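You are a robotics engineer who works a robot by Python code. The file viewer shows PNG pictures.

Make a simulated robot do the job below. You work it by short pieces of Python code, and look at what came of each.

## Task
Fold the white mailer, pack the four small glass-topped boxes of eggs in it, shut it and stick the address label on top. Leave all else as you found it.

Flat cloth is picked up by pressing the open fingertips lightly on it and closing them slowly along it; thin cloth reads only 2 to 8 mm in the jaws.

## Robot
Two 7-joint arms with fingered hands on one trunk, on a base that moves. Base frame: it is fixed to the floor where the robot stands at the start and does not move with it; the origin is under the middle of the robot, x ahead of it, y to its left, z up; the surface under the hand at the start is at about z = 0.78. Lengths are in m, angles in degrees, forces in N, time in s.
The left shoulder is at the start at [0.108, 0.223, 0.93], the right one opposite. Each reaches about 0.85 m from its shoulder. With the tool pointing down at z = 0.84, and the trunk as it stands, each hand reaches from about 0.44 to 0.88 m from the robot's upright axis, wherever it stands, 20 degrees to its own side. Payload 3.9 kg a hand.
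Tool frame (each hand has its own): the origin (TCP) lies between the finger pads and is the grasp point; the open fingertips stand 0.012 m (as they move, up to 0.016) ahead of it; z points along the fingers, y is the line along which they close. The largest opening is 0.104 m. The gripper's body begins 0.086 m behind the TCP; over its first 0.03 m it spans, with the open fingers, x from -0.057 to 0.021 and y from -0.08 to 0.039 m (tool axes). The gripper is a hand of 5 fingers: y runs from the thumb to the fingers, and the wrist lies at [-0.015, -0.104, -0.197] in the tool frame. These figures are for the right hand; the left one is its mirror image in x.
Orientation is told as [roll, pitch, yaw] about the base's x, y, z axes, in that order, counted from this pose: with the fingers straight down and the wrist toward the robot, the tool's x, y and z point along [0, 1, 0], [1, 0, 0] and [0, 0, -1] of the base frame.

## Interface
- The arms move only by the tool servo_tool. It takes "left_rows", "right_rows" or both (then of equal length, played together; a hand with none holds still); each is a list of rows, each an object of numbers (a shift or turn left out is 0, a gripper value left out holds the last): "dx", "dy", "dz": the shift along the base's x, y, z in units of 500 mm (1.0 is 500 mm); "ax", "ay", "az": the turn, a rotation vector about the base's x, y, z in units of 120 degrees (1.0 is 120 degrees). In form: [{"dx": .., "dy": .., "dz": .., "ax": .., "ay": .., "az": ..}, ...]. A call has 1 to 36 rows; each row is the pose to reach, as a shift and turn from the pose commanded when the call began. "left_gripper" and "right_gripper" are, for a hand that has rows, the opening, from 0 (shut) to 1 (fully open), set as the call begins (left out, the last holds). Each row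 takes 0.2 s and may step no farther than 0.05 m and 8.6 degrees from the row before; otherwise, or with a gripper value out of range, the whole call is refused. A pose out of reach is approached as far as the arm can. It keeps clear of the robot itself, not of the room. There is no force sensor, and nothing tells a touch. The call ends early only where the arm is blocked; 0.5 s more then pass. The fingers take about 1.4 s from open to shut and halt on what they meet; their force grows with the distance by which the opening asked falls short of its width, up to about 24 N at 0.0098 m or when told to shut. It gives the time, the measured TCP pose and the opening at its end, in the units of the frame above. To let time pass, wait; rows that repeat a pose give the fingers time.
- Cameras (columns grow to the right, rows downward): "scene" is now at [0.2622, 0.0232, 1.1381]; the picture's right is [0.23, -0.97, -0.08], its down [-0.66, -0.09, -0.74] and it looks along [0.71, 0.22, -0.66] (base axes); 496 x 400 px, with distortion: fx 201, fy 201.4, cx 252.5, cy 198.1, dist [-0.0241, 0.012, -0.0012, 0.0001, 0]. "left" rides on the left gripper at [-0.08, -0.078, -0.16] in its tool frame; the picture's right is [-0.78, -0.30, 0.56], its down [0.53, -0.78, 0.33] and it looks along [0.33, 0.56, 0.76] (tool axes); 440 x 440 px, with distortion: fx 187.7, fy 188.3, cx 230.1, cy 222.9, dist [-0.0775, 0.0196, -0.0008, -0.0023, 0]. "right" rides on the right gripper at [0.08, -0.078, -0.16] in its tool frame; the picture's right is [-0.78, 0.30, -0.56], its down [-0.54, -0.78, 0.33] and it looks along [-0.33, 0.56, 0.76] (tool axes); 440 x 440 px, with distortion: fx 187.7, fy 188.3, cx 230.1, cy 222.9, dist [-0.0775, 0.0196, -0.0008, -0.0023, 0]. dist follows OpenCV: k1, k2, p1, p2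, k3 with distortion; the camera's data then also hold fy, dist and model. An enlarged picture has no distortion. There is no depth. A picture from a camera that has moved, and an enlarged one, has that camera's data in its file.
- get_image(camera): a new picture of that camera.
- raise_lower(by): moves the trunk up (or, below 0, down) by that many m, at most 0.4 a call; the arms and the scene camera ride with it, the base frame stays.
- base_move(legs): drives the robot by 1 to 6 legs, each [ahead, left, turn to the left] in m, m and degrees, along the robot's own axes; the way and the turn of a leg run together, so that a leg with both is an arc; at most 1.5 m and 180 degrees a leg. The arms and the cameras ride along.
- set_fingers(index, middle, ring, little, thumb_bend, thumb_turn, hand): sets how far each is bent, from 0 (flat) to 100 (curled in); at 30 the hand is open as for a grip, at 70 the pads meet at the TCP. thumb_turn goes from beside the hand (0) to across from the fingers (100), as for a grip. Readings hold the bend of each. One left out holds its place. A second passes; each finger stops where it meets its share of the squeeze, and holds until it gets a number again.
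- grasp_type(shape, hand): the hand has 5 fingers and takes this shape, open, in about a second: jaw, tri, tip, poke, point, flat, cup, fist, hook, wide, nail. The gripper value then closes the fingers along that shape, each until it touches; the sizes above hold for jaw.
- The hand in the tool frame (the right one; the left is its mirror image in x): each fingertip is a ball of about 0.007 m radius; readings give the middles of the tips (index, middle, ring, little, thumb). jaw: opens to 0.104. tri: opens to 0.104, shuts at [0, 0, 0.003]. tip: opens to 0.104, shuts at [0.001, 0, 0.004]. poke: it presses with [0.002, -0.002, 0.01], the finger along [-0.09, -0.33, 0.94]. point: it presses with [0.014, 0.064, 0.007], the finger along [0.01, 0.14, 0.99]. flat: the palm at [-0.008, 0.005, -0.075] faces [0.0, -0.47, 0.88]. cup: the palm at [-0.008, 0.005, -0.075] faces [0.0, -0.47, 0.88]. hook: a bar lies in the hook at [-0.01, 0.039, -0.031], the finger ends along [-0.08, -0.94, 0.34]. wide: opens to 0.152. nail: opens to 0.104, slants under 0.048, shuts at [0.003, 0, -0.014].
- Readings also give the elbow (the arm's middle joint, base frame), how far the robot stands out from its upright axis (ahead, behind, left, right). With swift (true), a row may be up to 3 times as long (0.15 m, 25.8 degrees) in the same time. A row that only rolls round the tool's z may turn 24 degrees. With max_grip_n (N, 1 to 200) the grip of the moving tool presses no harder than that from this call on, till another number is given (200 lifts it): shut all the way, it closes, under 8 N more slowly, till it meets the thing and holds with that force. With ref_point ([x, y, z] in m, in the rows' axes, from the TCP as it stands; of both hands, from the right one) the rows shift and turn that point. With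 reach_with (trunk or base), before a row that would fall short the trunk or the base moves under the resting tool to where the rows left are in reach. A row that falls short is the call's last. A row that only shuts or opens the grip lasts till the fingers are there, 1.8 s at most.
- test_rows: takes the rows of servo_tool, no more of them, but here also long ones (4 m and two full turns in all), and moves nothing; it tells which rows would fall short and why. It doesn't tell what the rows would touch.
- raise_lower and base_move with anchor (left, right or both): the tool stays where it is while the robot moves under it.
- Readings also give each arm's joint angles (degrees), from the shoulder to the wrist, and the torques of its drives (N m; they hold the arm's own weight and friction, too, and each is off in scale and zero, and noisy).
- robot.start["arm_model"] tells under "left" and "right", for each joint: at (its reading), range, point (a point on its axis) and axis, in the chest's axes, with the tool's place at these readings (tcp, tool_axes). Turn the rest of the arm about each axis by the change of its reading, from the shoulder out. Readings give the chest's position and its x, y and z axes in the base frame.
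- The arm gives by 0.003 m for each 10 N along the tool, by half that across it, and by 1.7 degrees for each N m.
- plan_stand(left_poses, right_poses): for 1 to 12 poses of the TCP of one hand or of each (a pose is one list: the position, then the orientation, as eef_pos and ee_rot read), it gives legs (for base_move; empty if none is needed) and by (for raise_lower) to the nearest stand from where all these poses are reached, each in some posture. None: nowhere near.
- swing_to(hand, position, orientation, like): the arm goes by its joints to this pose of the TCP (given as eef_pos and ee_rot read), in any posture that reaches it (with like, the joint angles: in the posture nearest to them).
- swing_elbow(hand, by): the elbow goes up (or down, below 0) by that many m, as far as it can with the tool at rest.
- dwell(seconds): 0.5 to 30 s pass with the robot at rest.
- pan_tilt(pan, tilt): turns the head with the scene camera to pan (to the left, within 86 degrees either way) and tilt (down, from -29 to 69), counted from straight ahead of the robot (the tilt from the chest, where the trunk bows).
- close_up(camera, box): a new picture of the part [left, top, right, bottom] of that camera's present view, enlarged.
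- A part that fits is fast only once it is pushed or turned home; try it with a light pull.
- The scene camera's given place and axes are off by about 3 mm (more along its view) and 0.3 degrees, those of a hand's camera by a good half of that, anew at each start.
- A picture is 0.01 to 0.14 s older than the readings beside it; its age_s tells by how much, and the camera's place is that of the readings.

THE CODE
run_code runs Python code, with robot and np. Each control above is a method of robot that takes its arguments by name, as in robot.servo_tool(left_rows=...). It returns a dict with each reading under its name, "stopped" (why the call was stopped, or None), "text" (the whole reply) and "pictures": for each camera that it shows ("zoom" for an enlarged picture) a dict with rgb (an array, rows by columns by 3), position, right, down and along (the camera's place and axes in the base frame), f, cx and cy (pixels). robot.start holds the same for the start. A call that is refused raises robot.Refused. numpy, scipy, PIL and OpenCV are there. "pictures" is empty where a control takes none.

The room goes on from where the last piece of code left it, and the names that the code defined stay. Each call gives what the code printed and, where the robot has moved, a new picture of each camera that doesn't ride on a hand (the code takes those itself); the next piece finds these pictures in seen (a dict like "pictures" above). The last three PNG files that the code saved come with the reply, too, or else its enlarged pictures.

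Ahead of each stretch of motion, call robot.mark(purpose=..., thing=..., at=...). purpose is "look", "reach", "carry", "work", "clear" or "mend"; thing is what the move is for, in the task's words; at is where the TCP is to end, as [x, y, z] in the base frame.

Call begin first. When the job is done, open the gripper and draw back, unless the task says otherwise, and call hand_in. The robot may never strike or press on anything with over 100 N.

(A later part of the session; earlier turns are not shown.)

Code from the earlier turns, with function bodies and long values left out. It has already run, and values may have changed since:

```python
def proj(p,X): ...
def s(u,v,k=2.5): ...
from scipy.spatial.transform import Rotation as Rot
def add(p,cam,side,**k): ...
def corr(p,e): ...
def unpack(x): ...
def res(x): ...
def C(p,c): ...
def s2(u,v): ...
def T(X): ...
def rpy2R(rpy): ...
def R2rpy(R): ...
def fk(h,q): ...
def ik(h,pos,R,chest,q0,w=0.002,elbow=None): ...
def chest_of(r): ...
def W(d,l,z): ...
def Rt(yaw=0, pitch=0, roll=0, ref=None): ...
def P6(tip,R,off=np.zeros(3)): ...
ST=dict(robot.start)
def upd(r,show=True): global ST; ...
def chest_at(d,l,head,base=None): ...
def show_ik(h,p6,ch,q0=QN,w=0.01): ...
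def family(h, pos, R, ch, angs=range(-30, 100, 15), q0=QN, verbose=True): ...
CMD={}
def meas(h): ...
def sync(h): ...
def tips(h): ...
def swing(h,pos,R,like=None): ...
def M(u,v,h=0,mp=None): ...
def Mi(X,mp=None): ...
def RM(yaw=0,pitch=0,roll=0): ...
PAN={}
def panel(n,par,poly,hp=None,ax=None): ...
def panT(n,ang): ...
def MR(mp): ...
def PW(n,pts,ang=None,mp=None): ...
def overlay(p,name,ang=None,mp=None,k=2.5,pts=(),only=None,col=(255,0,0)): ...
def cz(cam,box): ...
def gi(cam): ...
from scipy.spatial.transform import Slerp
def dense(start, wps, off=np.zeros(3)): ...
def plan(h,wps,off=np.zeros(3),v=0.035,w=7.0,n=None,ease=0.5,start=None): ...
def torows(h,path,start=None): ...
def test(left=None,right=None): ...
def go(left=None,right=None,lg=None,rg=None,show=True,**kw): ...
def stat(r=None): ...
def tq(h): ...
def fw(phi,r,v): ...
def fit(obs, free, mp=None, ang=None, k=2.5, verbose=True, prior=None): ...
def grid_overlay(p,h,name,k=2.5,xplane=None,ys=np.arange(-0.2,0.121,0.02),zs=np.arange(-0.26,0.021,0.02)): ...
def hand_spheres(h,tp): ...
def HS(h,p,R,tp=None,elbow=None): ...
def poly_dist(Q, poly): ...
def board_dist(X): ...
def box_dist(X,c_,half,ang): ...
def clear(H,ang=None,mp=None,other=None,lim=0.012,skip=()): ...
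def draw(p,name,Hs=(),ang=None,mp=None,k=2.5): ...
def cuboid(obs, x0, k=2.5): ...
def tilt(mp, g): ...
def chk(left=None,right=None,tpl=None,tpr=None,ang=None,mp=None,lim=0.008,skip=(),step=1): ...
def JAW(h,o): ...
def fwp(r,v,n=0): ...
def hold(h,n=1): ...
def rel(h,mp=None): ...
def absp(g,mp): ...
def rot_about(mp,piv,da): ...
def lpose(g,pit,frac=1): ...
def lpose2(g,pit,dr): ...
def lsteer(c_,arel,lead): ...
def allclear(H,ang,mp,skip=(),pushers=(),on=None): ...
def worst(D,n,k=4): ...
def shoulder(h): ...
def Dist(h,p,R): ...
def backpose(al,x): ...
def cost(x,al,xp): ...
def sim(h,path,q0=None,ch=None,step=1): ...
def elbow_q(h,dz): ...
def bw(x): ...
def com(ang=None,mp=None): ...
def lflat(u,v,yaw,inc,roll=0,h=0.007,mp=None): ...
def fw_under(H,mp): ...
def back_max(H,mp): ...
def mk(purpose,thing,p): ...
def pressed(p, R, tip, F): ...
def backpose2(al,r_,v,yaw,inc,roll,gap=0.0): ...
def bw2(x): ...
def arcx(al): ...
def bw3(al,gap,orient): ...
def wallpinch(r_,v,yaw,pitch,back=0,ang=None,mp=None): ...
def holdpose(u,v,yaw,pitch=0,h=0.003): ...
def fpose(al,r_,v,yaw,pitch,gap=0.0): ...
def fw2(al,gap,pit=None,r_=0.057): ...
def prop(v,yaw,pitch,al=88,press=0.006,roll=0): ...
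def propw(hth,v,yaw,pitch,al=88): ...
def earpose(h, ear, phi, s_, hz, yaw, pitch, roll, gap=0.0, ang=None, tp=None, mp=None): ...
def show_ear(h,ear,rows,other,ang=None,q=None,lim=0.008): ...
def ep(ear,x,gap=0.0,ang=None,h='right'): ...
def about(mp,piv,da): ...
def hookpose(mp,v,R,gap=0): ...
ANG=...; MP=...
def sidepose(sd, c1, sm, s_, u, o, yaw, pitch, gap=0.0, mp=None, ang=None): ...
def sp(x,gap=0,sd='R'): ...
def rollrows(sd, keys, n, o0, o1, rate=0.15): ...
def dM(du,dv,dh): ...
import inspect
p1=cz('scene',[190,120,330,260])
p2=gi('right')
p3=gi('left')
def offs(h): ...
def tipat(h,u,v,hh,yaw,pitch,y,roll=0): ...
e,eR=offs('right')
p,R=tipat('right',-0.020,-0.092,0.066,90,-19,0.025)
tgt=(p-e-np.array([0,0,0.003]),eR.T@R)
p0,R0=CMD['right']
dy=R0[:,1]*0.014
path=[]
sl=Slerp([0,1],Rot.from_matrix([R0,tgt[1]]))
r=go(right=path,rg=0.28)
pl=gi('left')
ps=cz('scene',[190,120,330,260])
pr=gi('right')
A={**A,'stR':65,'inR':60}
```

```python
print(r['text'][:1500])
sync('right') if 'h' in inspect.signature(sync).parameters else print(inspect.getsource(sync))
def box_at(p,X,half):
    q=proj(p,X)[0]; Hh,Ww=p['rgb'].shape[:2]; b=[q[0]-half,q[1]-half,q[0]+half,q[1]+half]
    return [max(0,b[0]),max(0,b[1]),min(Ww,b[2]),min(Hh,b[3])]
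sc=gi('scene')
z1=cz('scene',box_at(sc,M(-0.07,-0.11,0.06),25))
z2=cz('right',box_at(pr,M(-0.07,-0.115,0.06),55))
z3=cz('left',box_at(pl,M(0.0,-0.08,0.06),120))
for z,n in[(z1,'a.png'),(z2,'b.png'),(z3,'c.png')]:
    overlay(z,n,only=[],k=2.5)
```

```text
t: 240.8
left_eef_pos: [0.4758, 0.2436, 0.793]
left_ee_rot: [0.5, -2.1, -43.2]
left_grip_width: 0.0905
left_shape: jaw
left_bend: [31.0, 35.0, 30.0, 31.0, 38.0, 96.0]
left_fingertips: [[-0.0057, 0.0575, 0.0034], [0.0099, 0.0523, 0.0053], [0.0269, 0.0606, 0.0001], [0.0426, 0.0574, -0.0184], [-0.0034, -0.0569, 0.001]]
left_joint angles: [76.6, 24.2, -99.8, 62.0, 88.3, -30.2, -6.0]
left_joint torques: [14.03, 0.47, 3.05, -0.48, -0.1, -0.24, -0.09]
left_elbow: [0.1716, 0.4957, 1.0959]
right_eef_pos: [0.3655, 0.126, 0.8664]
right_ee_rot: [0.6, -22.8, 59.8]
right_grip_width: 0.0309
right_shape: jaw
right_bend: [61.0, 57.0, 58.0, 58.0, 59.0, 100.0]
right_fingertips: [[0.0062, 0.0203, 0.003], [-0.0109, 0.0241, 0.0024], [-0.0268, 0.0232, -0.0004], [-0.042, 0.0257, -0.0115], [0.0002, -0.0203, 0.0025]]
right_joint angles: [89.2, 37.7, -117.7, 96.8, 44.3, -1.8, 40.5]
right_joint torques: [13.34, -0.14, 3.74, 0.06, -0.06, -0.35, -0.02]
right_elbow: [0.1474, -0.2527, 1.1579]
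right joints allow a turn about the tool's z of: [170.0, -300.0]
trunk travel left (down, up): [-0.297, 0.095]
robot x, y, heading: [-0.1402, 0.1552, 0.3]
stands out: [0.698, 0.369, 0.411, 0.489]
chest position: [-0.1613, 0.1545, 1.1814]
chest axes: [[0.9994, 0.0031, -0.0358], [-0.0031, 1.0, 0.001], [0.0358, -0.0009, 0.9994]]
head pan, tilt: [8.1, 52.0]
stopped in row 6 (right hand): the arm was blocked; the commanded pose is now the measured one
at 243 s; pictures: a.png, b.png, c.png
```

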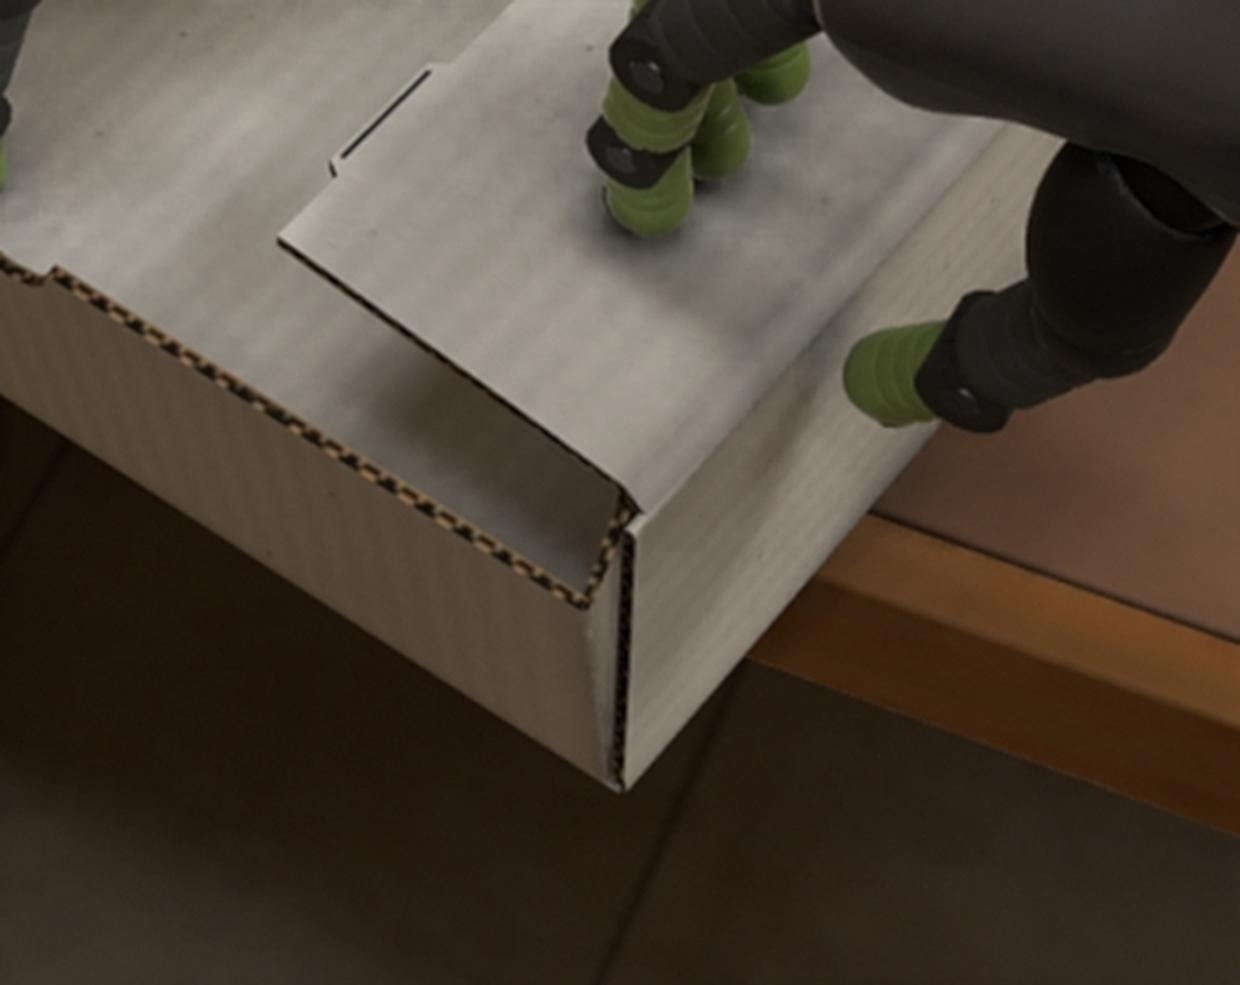

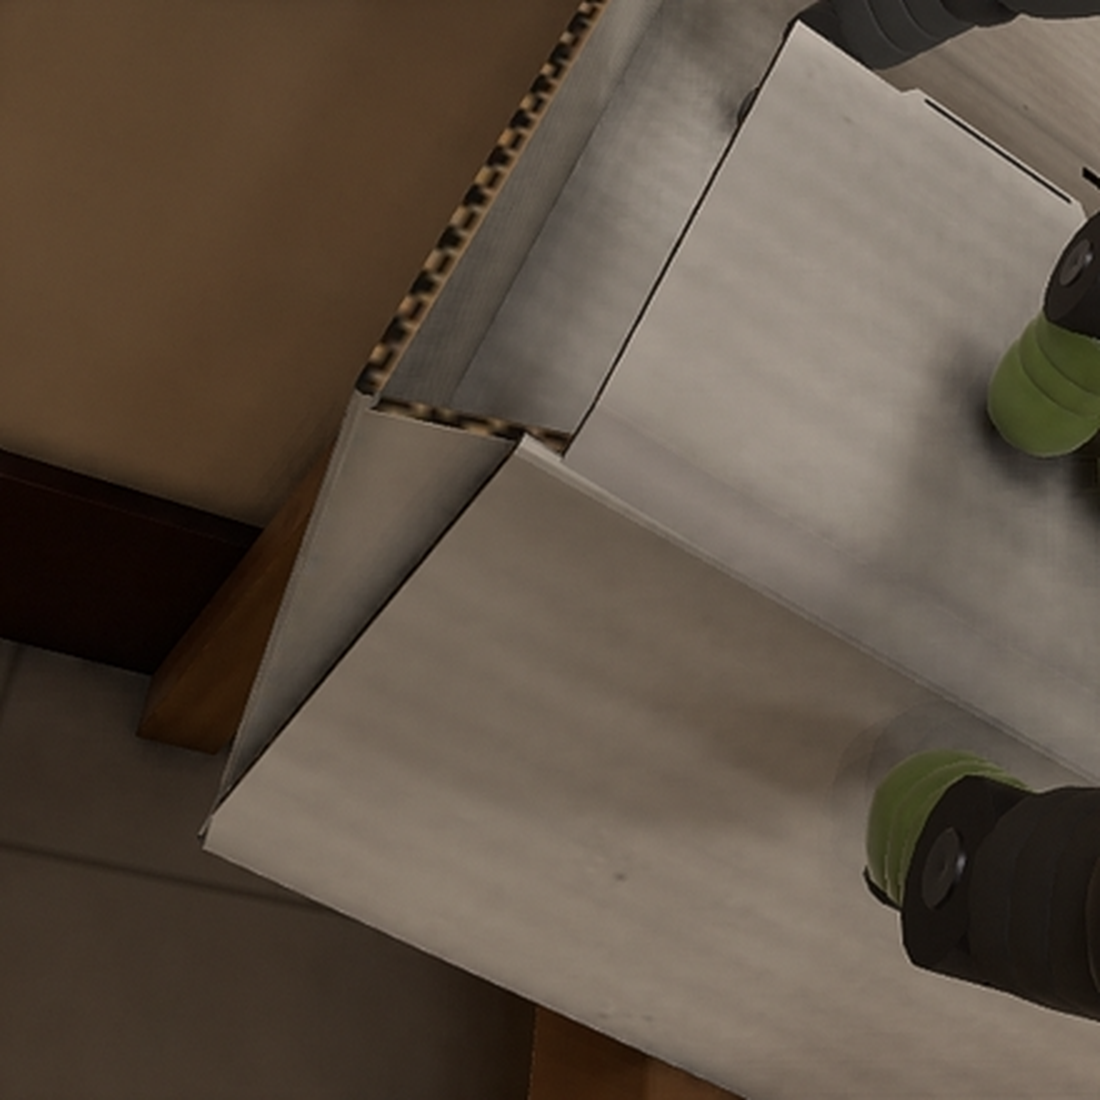

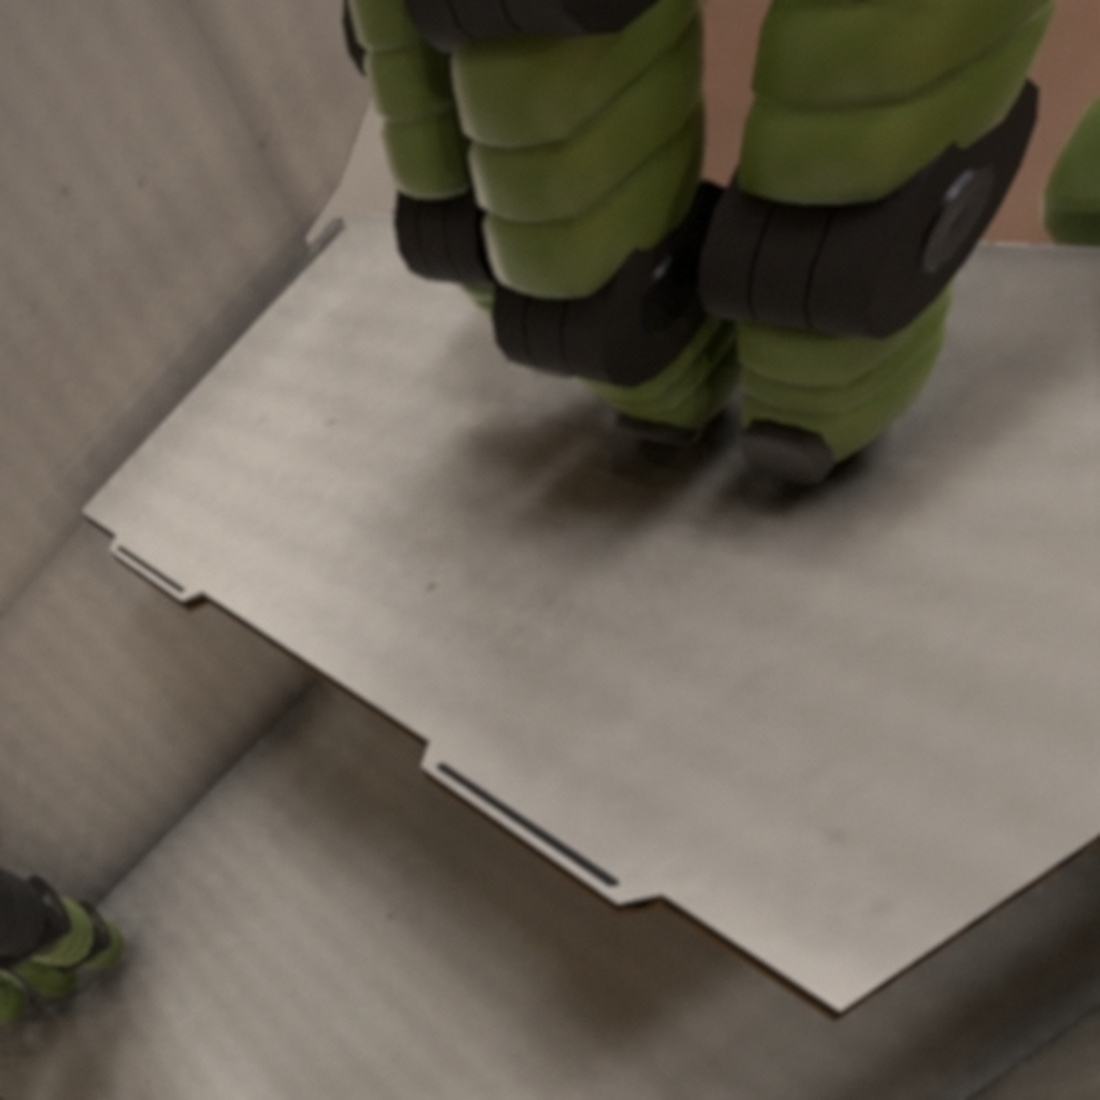

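```python
sync('left'); sync('right')
A={**A,'stR':47,'inR':43}
obs=[(z1,'inR',(-0.0755,-0.2805,-0.002),(281,236)),(z1,'outR',(-0.0828,-0.2005,-0.003),(637,530)),(z1,'outR',(-0.0828,-0.1255,-0.003),(627,790)),(z1,'front',(-0.1561,-0.1236,0),(590,596)),
(z1,'front',(-0.1561,-0.0107,0),(57,268)),
(z2,'inR',(-0.0755,-0.2805,-0.002),(797,21)),(z2,'outR',(-0.0828,-0.2005,-0.003),(524,440)),(z2,'outR',(-0.0828,-0.1255,-0.003),(206,848)),(z2,'front',(-0.1561,-0.1236,0),(376,396)),
(z3,'inR',(-0.0755,-0.2805,-0.002),(840,1010)),(z3,'inR',(0.0755,-0.2805,-0.002),(85,511))]
m2,a2=fit(obs,['x','y','a','z','front','outR','inR'],MP,A)
for z,n in[(z1,'a.png'),(z2,'b.png')]:
    overlay(z,n,a2,m2,only=['outR','stR','inR','front','feR'],k=2.5)
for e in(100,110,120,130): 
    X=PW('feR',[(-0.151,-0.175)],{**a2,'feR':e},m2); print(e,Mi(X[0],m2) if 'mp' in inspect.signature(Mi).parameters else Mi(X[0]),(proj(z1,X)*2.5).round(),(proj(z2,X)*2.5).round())
```

```text
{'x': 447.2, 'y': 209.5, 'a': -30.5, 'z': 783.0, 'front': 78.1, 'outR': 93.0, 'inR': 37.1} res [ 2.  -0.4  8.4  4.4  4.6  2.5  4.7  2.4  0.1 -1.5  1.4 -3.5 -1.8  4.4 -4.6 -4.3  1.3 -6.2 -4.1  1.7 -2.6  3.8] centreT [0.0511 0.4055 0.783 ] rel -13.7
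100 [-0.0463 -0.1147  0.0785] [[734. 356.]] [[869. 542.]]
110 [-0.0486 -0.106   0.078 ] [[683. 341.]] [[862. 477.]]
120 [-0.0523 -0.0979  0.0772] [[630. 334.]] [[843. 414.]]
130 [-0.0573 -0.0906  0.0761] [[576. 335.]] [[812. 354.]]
at 243 s; pictures: a.png, b.png
```

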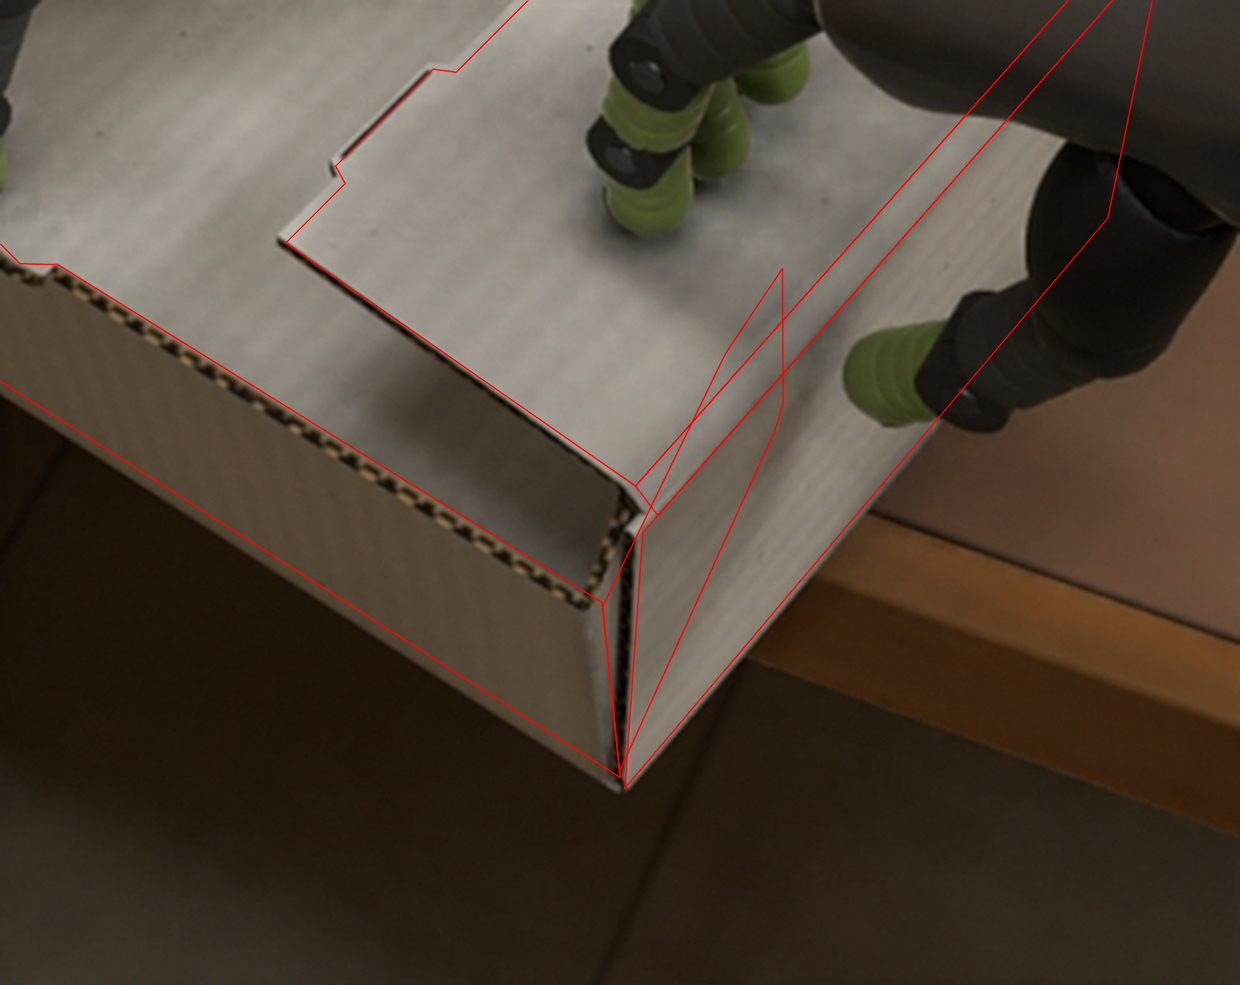

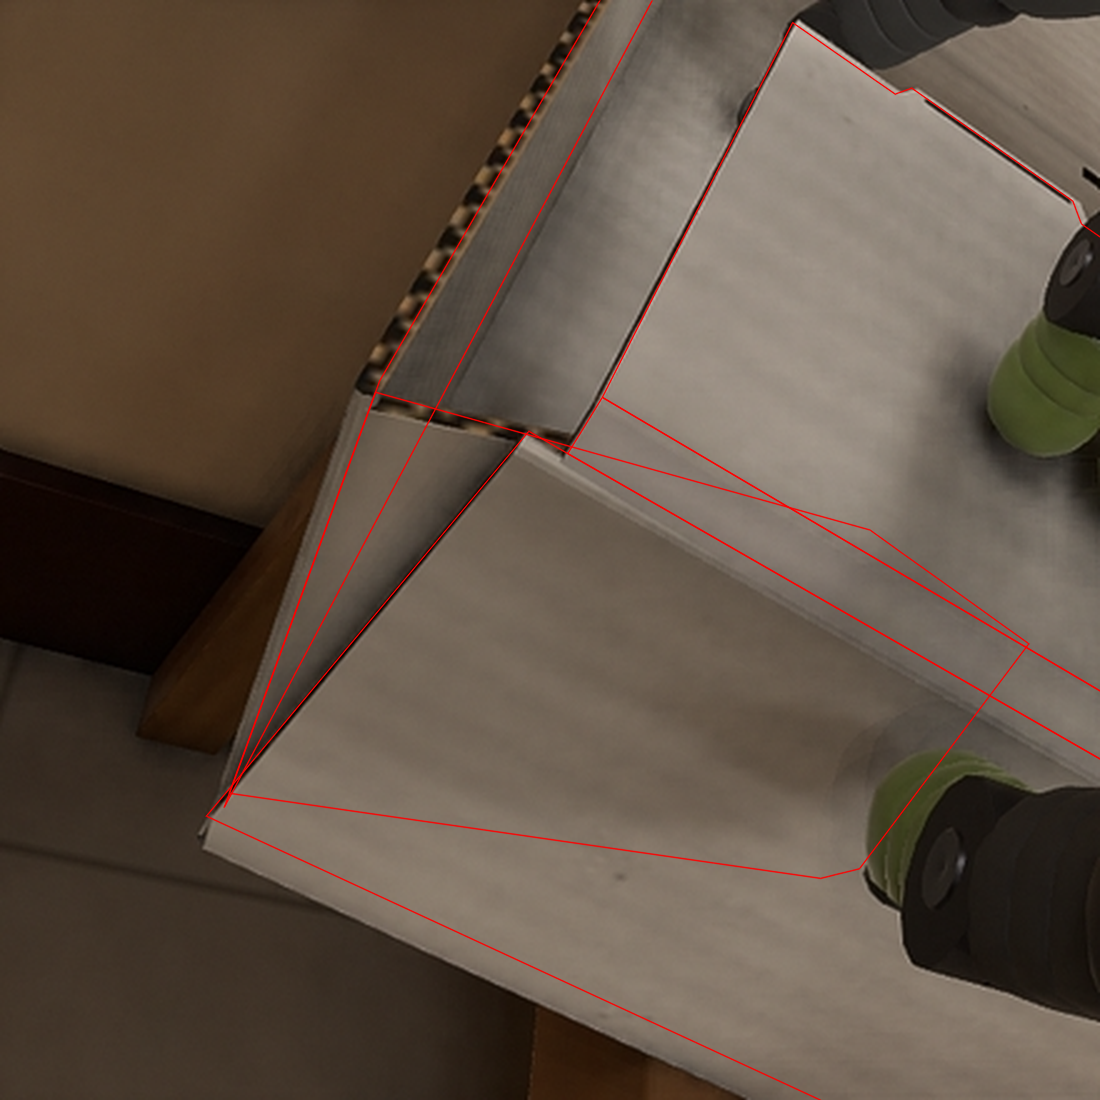

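```python
MP=m2; MP['c'][2]=0.7836
ANG.update(front=78,back=79,outR=93,stR=47,inR=38,feR=105,beR=108)
print(Mi(tips('left')).round(4)); print(Mi(tips('right')).round(4))
ch=chest_of(ST)
for h in('left','right'):
    p,R=meas(h); H=HS(h,p,R)
    print(h,clear(H,{**ANG,'front':90,'back':90},MP,lim=0.02))
z4=cz('scene',box_at(sc,M(0.08,0.0,0.07),40))
overlay(z4,'a.png',ANG,MP,only=['back','lid','beL','duR','duL'],k=2.5)
z5=cz('scene',box_at(sc,M(0.1,0.0,0.17),70))
overlay(z5,'b.png',ANG,MP,only=['back','lid','beL','duR','duL','tuck'],k=2.5)
```

```text
[[ 0.0623  0.0257  0.0081]
 [ 0.0607  0.0421  0.0061]
 [ 0.0724  0.0568  0.0118]
 [ 0.072   0.0728  0.0303]
 [-0.0488  0.0531  0.0063]]
[[-0.0344 -0.0936  0.088 ]
 [-0.0173 -0.0901  0.0898]
 [-0.0014 -0.0919  0.0919]
 [ 0.014  -0.0938  0.103 ]
 [-0.0282 -0.1311  0.0726]]
left {'floor:index': 11, 'floor:indexT': 1, 'floor:middle': 11, 'floor:middleT': -1, 'floor:ring': 16, 'floor:ringT': 5, 'floor:thumb': 10, 'floor:thumbT': -2, 'back:index': 13, 'back:indexT': 12, 'back:middle': 9, 'back:middleT': 14, 'back:ring': 2, 'back:ringT': 2, 'back:little': 7, 'back:littleT': 2, 'table:index': 15, 'table:indexT': 4, 'table:middle': 14, 'table:middleT': 2, 'table:ring': 19, 'table:ringT': 8, 'table:thumb': 13, 'table:thumbT': 2}
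right {'feR:indexT': 18, 'feR:thumbT': 10, 'outR:thumb': 10, 'outR:thumbT': -2, 'stR:indexT': 18, 'stR:thumb': 11, 'stR:thumbT': 1, 'inR:index': 8, 'inR:indexT': -2, 'inR:middle': 10, 'inR:middleT': 0, 'inR:ring': 12, 'inR:ringT': 2, 'inR:littleT': 13, 'inR:thumb': 17, 'inR:thumbT': 8}
at 246 s; pictures: a.png, b.png
```

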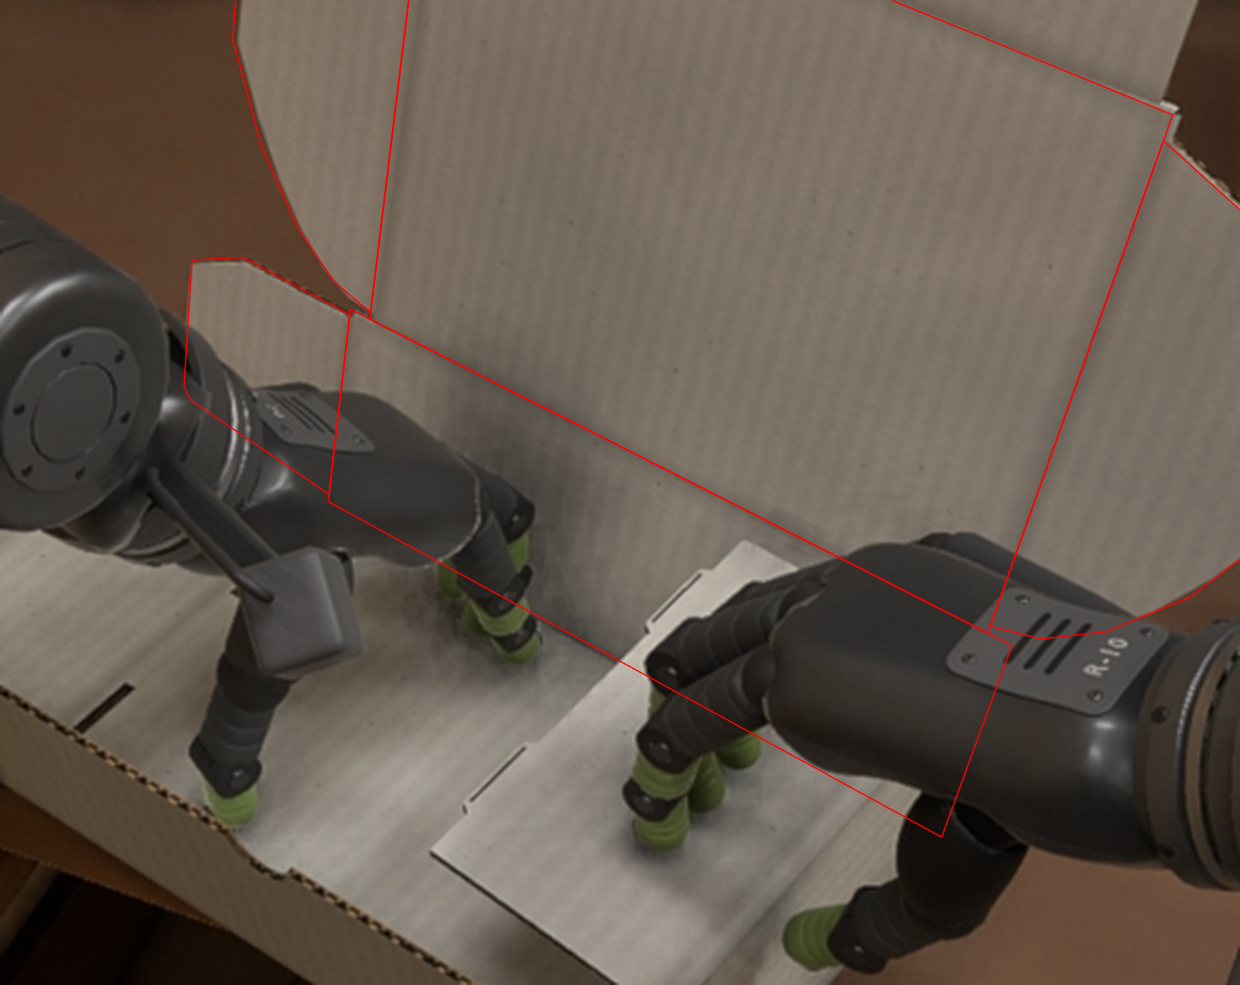

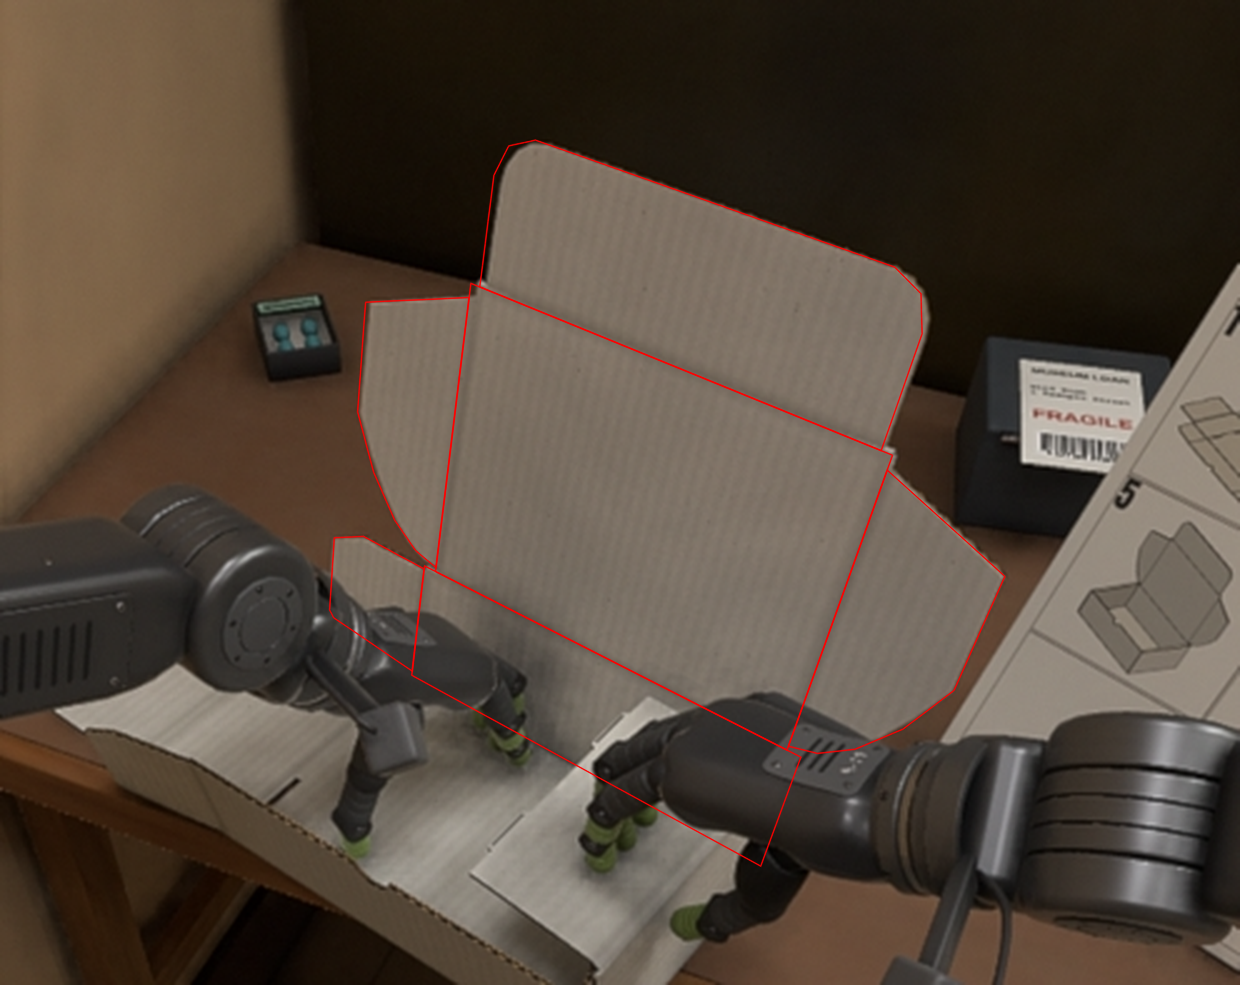

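```python
pl0,Rl0=CMD['left']; pr0,Rr0=CMD['right']
L=plan('left',[(pl0+dM(-0.007,0,-0.011),Rl0)],n=3)
Rp=[(pr0+dM(0,-0.003,0.003),Rr0),(pr0+dM(0,-0.008,0.004),Rr0),(pr0+dM(0,-0.012,0.004),Rr0),(pr0+dM(0,-0.012,0.002),Rr0),(pr0+dM(0,-0.012,-0.004),Rr0),(pr0+dM(0,-0.012,-0.010),Rr0),(pr0+dM(0,-0.012,-0.014),Rr0)]
mk('mend','right inner wall of the mailer',Rp[-1][0])
r=go(left=L,right=Rp)
print(Mi(tips('right')).round(4),tq('right'))
def corner_views():
    global sc,pr,pl,z1,z2,z3
    sc=gi('scene'); pr=gi('right'); pl=gi('left')
    z1=cz('scene',box_at(sc,M(-0.02,-0.09,0.06),36))
    z2=cz('right',box_at(pr,M(-0.07,-0.115,0.06),55))
    z3=cz('left',box_at(pl,M(0.0,-0.08,0.06),120))
    overlay(z1,'a.png',ANG,MP,only=['outR','inR','front','back'],k=2.5)
    overlay(z2,'b.png',ANG,MP,only=['outR','inR','front'],k=2.5)
corner_views()
```

```text
left T [0.0645 0.3641 0.7937] err mm [ 2.2 -1.8 11.7] deg [0.8 0.7 0.3] w 0.0937 elb [-0.3   0.21  1.1 ] q [  77   24 -100   62   88  -31   -5]
right T [-0.0075  0.5191  0.8531] err mm [-1.1  1.9  0.7] deg [-0.6 -0.2 -0.2] w 0.0321 elb [-0.1   0.95  1.15] q [  86   39 -116   97   43   -2   39]
t 247.9 
[[-0.0353 -0.1009  0.0755]
 [-0.0183 -0.1006  0.0744]
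 [-0.0027 -0.1019  0.0788]
 [ 0.0124 -0.104   0.0908]
 [-0.0299 -0.146   0.0579]] [13.65  0.63  3.37  0.41  0.09 -0.34  0.08]
at 248 s; pictures: scene, a.png, b.png
```

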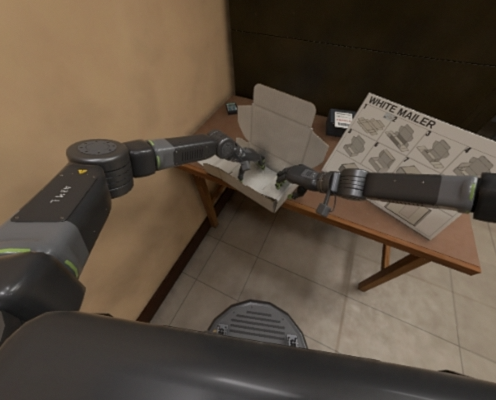

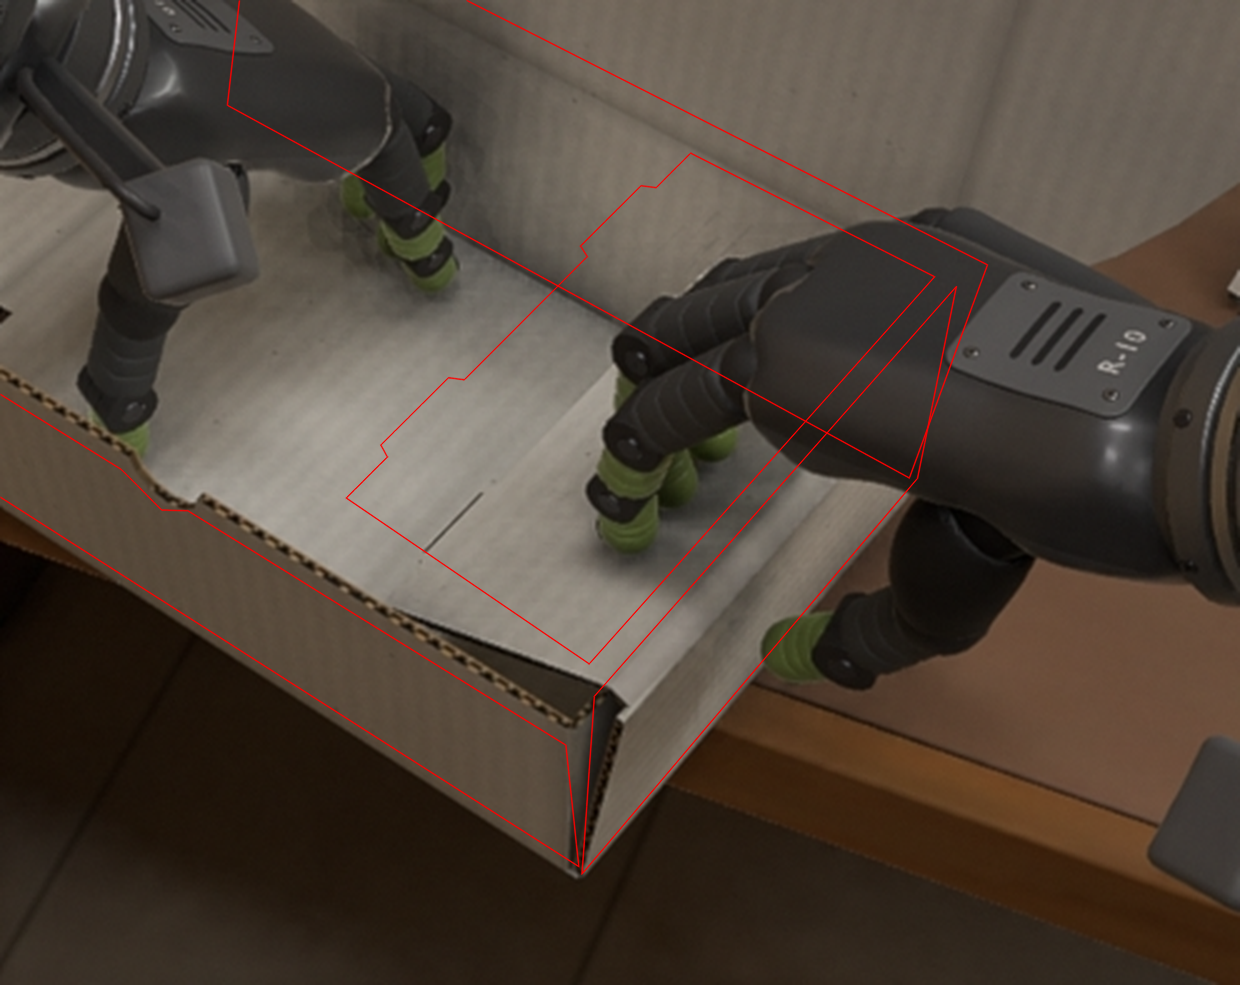

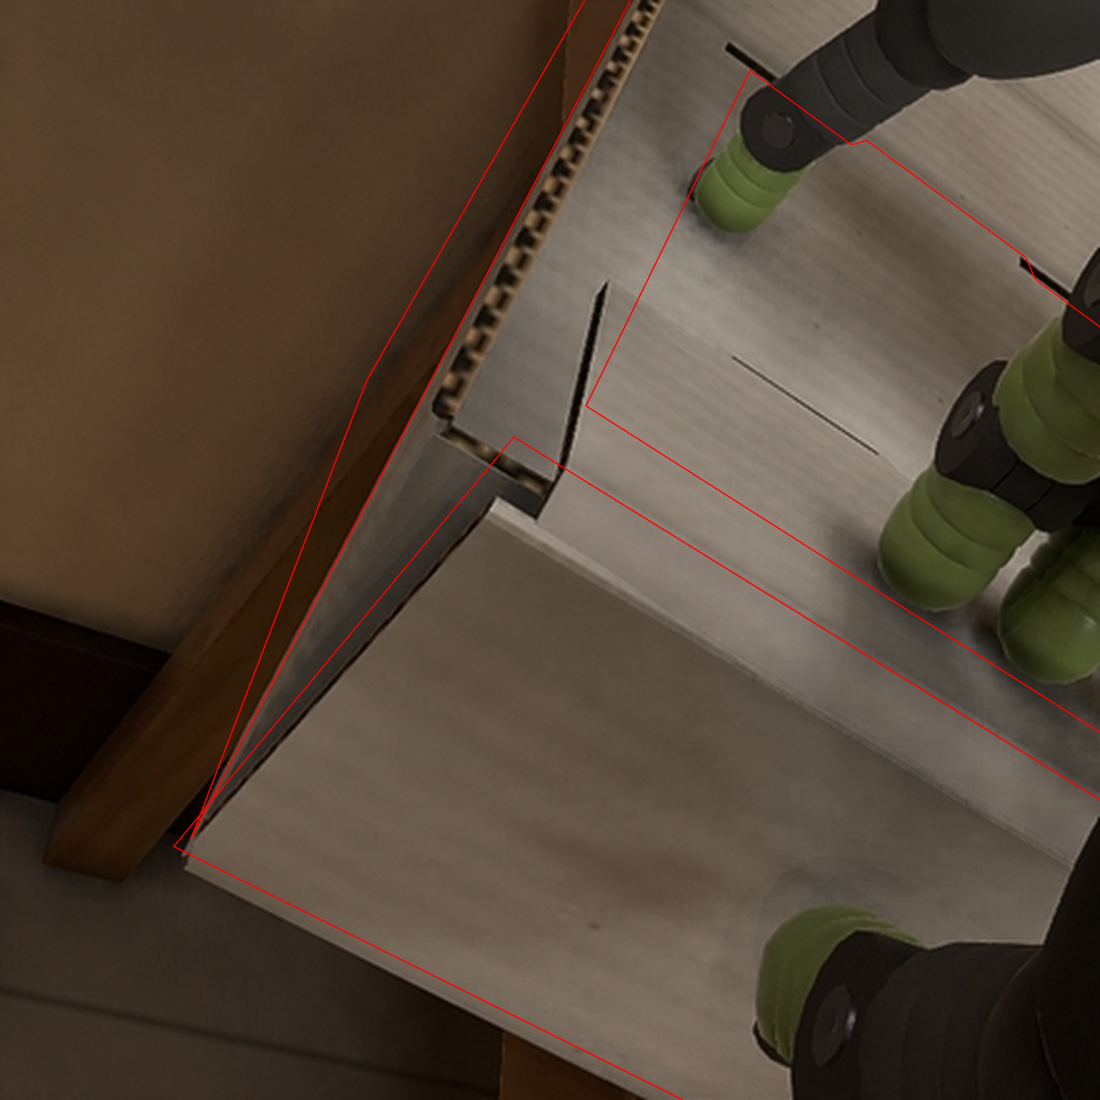

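```python
obs=[(z1,'inR',(-0.0755,-0.2805,-0.002),(392,606)),(z1,'outR',(-0.0828,-0.2005,-0.003),(625,717)),(z1,'outR',(-0.0828,-0.1255,-0.003),(586,873)),(z1,'front',(-0.1561,-0.1236,0),(575,718)),
(z1,'front',(-0.1561,-0.0107,0),(205,496)),
(z2,'inR',(-0.0755,-0.2805,-0.002),(608,283)),(z2,'outR',(-0.0828,-0.2005,-0.003),(493,508)),(z2,'outR',(-0.0828,-0.1255,-0.003),(187,866)),(z2,'front',(-0.1561,-0.1236,0),(453,415))]
m2,a2=fit(obs,['x','y','a','front','outR','inR'],MP,{**ANG,'stR':65,'inR':60})
overlay(z3,'c.png',{**a2,'back':86},m2,only=['outR','inR','front','back'],k=2.5)
for pitch in(-12,-5,0,6):
    p,R=tipat('right',-0.015,-0.105,0.035,90,pitch,0.014)
    q=ik('right',p,R,ch,np.array(ST['right_joint angles']))
    H=HS('right',p,R,JAW('right',0.12),q[3][3]); Hl=HS('left',*meas('left'))
    print(pitch,q[0].round(),round(q[1],4),clear(H,{**a2,'outR':88,'stR':88,'inR':88,'back':90,'front':90},m2,Hl,lim=0.012))
```

```text
{'x': 448.9, 'y': 210.4, 'a': -30.3, 'front': 83.1, 'outR': 86.7, 'inR': 53.0} res [-2.8 -2.4  3.  -1.5  1.6  0.1  2.2 -0.6 -1.  -4.  -1.7  0.5  2.1  1.2 -3.2 -0.9 -0.8 -1.6] centreT [0.0525 0.4041 0.7836] rel -13.5
-12 [  95.   28. -131.   91.   50.   -2.   44.] 0.0 {'feR:index': 0, 'feR:indexT': -4, 'feR:middle': -2, 'feR:middleT': -7, 'feR:ring': 0, 'feR:ringT': 0, 'beR:ring': 0, 'beR:ringT': 2, 'beR:little': -6, 'beR:littleT': -1, 'outR:little': 12, 'outR:littleT': 9, 'outR:thumb': 7, 'outR:thumbT': -3, 'stR:index': 11, 'stR:little': 8, 'inR:index': 5, 'inR:indexT': 0, 'inR:middle': 8, 'inR:middleT': 0, 'inR:ring': 7, 'inR:ringT': 1, 'inR:little': 2, 'inR:littleT': -2, 'inR:thumbT': 9}
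-5 [  88.   30. -116.   89.   84.  -21.    4.] 0.0 {'feR:index': 1, 'feR:indexT': -4, 'feR:middle': -1, 'feR:middleT': -7, 'feR:ring': 1, 'feR:ringT': 0, 'beR:ring': 1, 'beR:ringT': 2, 'beR:little': -8, 'beR:littleT': -3, 'outR:littleT': 11, 'outR:thumb': 6, 'outR:thumbT': -3, 'inR:index': 6, 'inR:indexT': 0, 'inR:middle': 9, 'inR:middleT': 0, 'inR:ring': 8, 'inR:ringT': 1, 'inR:little': 5, 'inR:littleT': 0, 'inR:thumbT': 9}
0 [  87.   28. -112.   87.   85.  -28.    2.] 0.0 {'feR:index': 1, 'feR:indexT': -4, 'feR:middle': 0, 'feR:middleT': -7, 'feR:ring': 1, 'feR:ringT': 0, 'beR:ring': 1, 'beR:ringT': 2, 'beR:little': -8, 'beR:littleT': -5, 'outR:thumb': 5, 'outR:thumbT': -3, 'inR:index': 6, 'inR:indexT': 0, 'inR:middle': 9, 'inR:middleT': 0, 'inR:ring': 9, 'inR:ringT': 1, 'inR:little': 7, 'inR:littleT': 2, 'inR:thumbT': 9}
6 [  87.   25. -110.   84.   87.  -37.    1.] 0.0 {'feR:index': 2, 'feR:indexT': -4, 'feR:middle': 1, 'feR:middleT': -7, 'feR:ring': 2, 'feR:ringT': 0, 'beR:ring': 1, 'beR:ringT': 2, 'beR:little': -6, 'beR:littleT': -6, 'outR:thumb': 3, 'outR:thumbT': -3, 'stR:thumb': 11, 'inR:index': 7, 'inR:indexT': 0, 'inR:middle': 10, 'inR:middleT': 0, 'inR:ring': 10, 'inR:ringT': 2, 'inR:little': 10, 'inR:littleT': 4, 'inR:thumbT': 8}
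at 248 s; pictures: c.png
```

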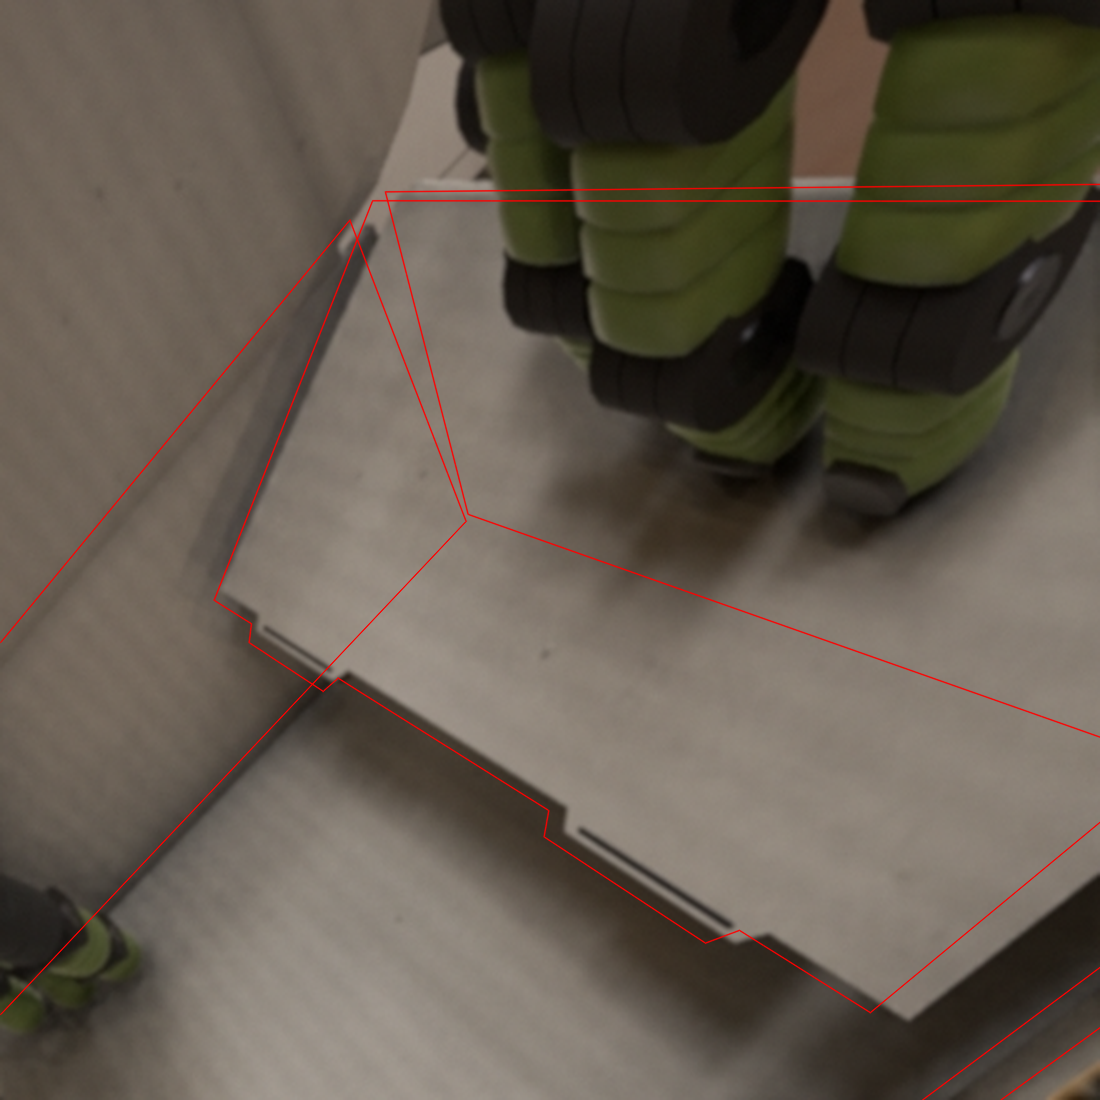

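```python
MP=m2; ANG.update(front=83,back=85,outR=87,stR=65,inR=53,feR=92,beR=92)
w1=tipat('right',-0.018,-0.099,0.061,90,-16,0.023)
w2=tipat('right',-0.016,-0.096,0.040,90,-7,0.023)
Rp=plan('right',[w1,w2],v=0.008,w=3)
print(len(Rp)); sim('right',Rp,step=3)
mk('work','right inner wall of the mailer',w2[0])
r=go(right=Rp)
print(Mi(tips('right')).round(4),tq('right'))
ANG.update(stR=80,inR=72)
corner_views()
overlay(z3,'c.png',ANG,MP,only=['outR','inR','front','back'],k=2.5)
```

```text
7
0 [  88.   38. -119.   96.   44.   -1.   40.] [-0.1   0.94  1.15] 
3 [  96.   29. -130.   93.   49.   -2.   44.] [-0.09  0.89  1.19] 
6 [  95.   26. -128.   89.   91.  -10.    4.] [-0.09  0.88  1.19] 
min elbow l 0.873
left T [0.0643 0.3637 0.7935] err mm [ 2.1 -1.4 11.5] deg [0.6 0.7 0.1] w 0.0911 elb [-0.3   0.21  1.1 ] q [  77   24 -100   62   88  -31   -6]
right T [-0.0029  0.5128  0.8229] err mm [-1.   1.4 -1.9] deg [-0.7  0.3 -0.3] w 0.0331 elb [-0.09  0.84  1.23] q [ 103   20 -142   90   57    0   48]
t 250.0 
[[-0.0336 -0.0944  0.0385]
 [-0.0166 -0.0946  0.0374]
 [-0.001  -0.0948  0.0421]
 [ 0.0141 -0.0936  0.0543]
 [-0.0287 -0.1427  0.0342]] [16.07  0.43  3.25 -1.7  -0.12 -0.02  0.  ]
at 250 s; pictures: scene, a.png, b.png, c.png
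```

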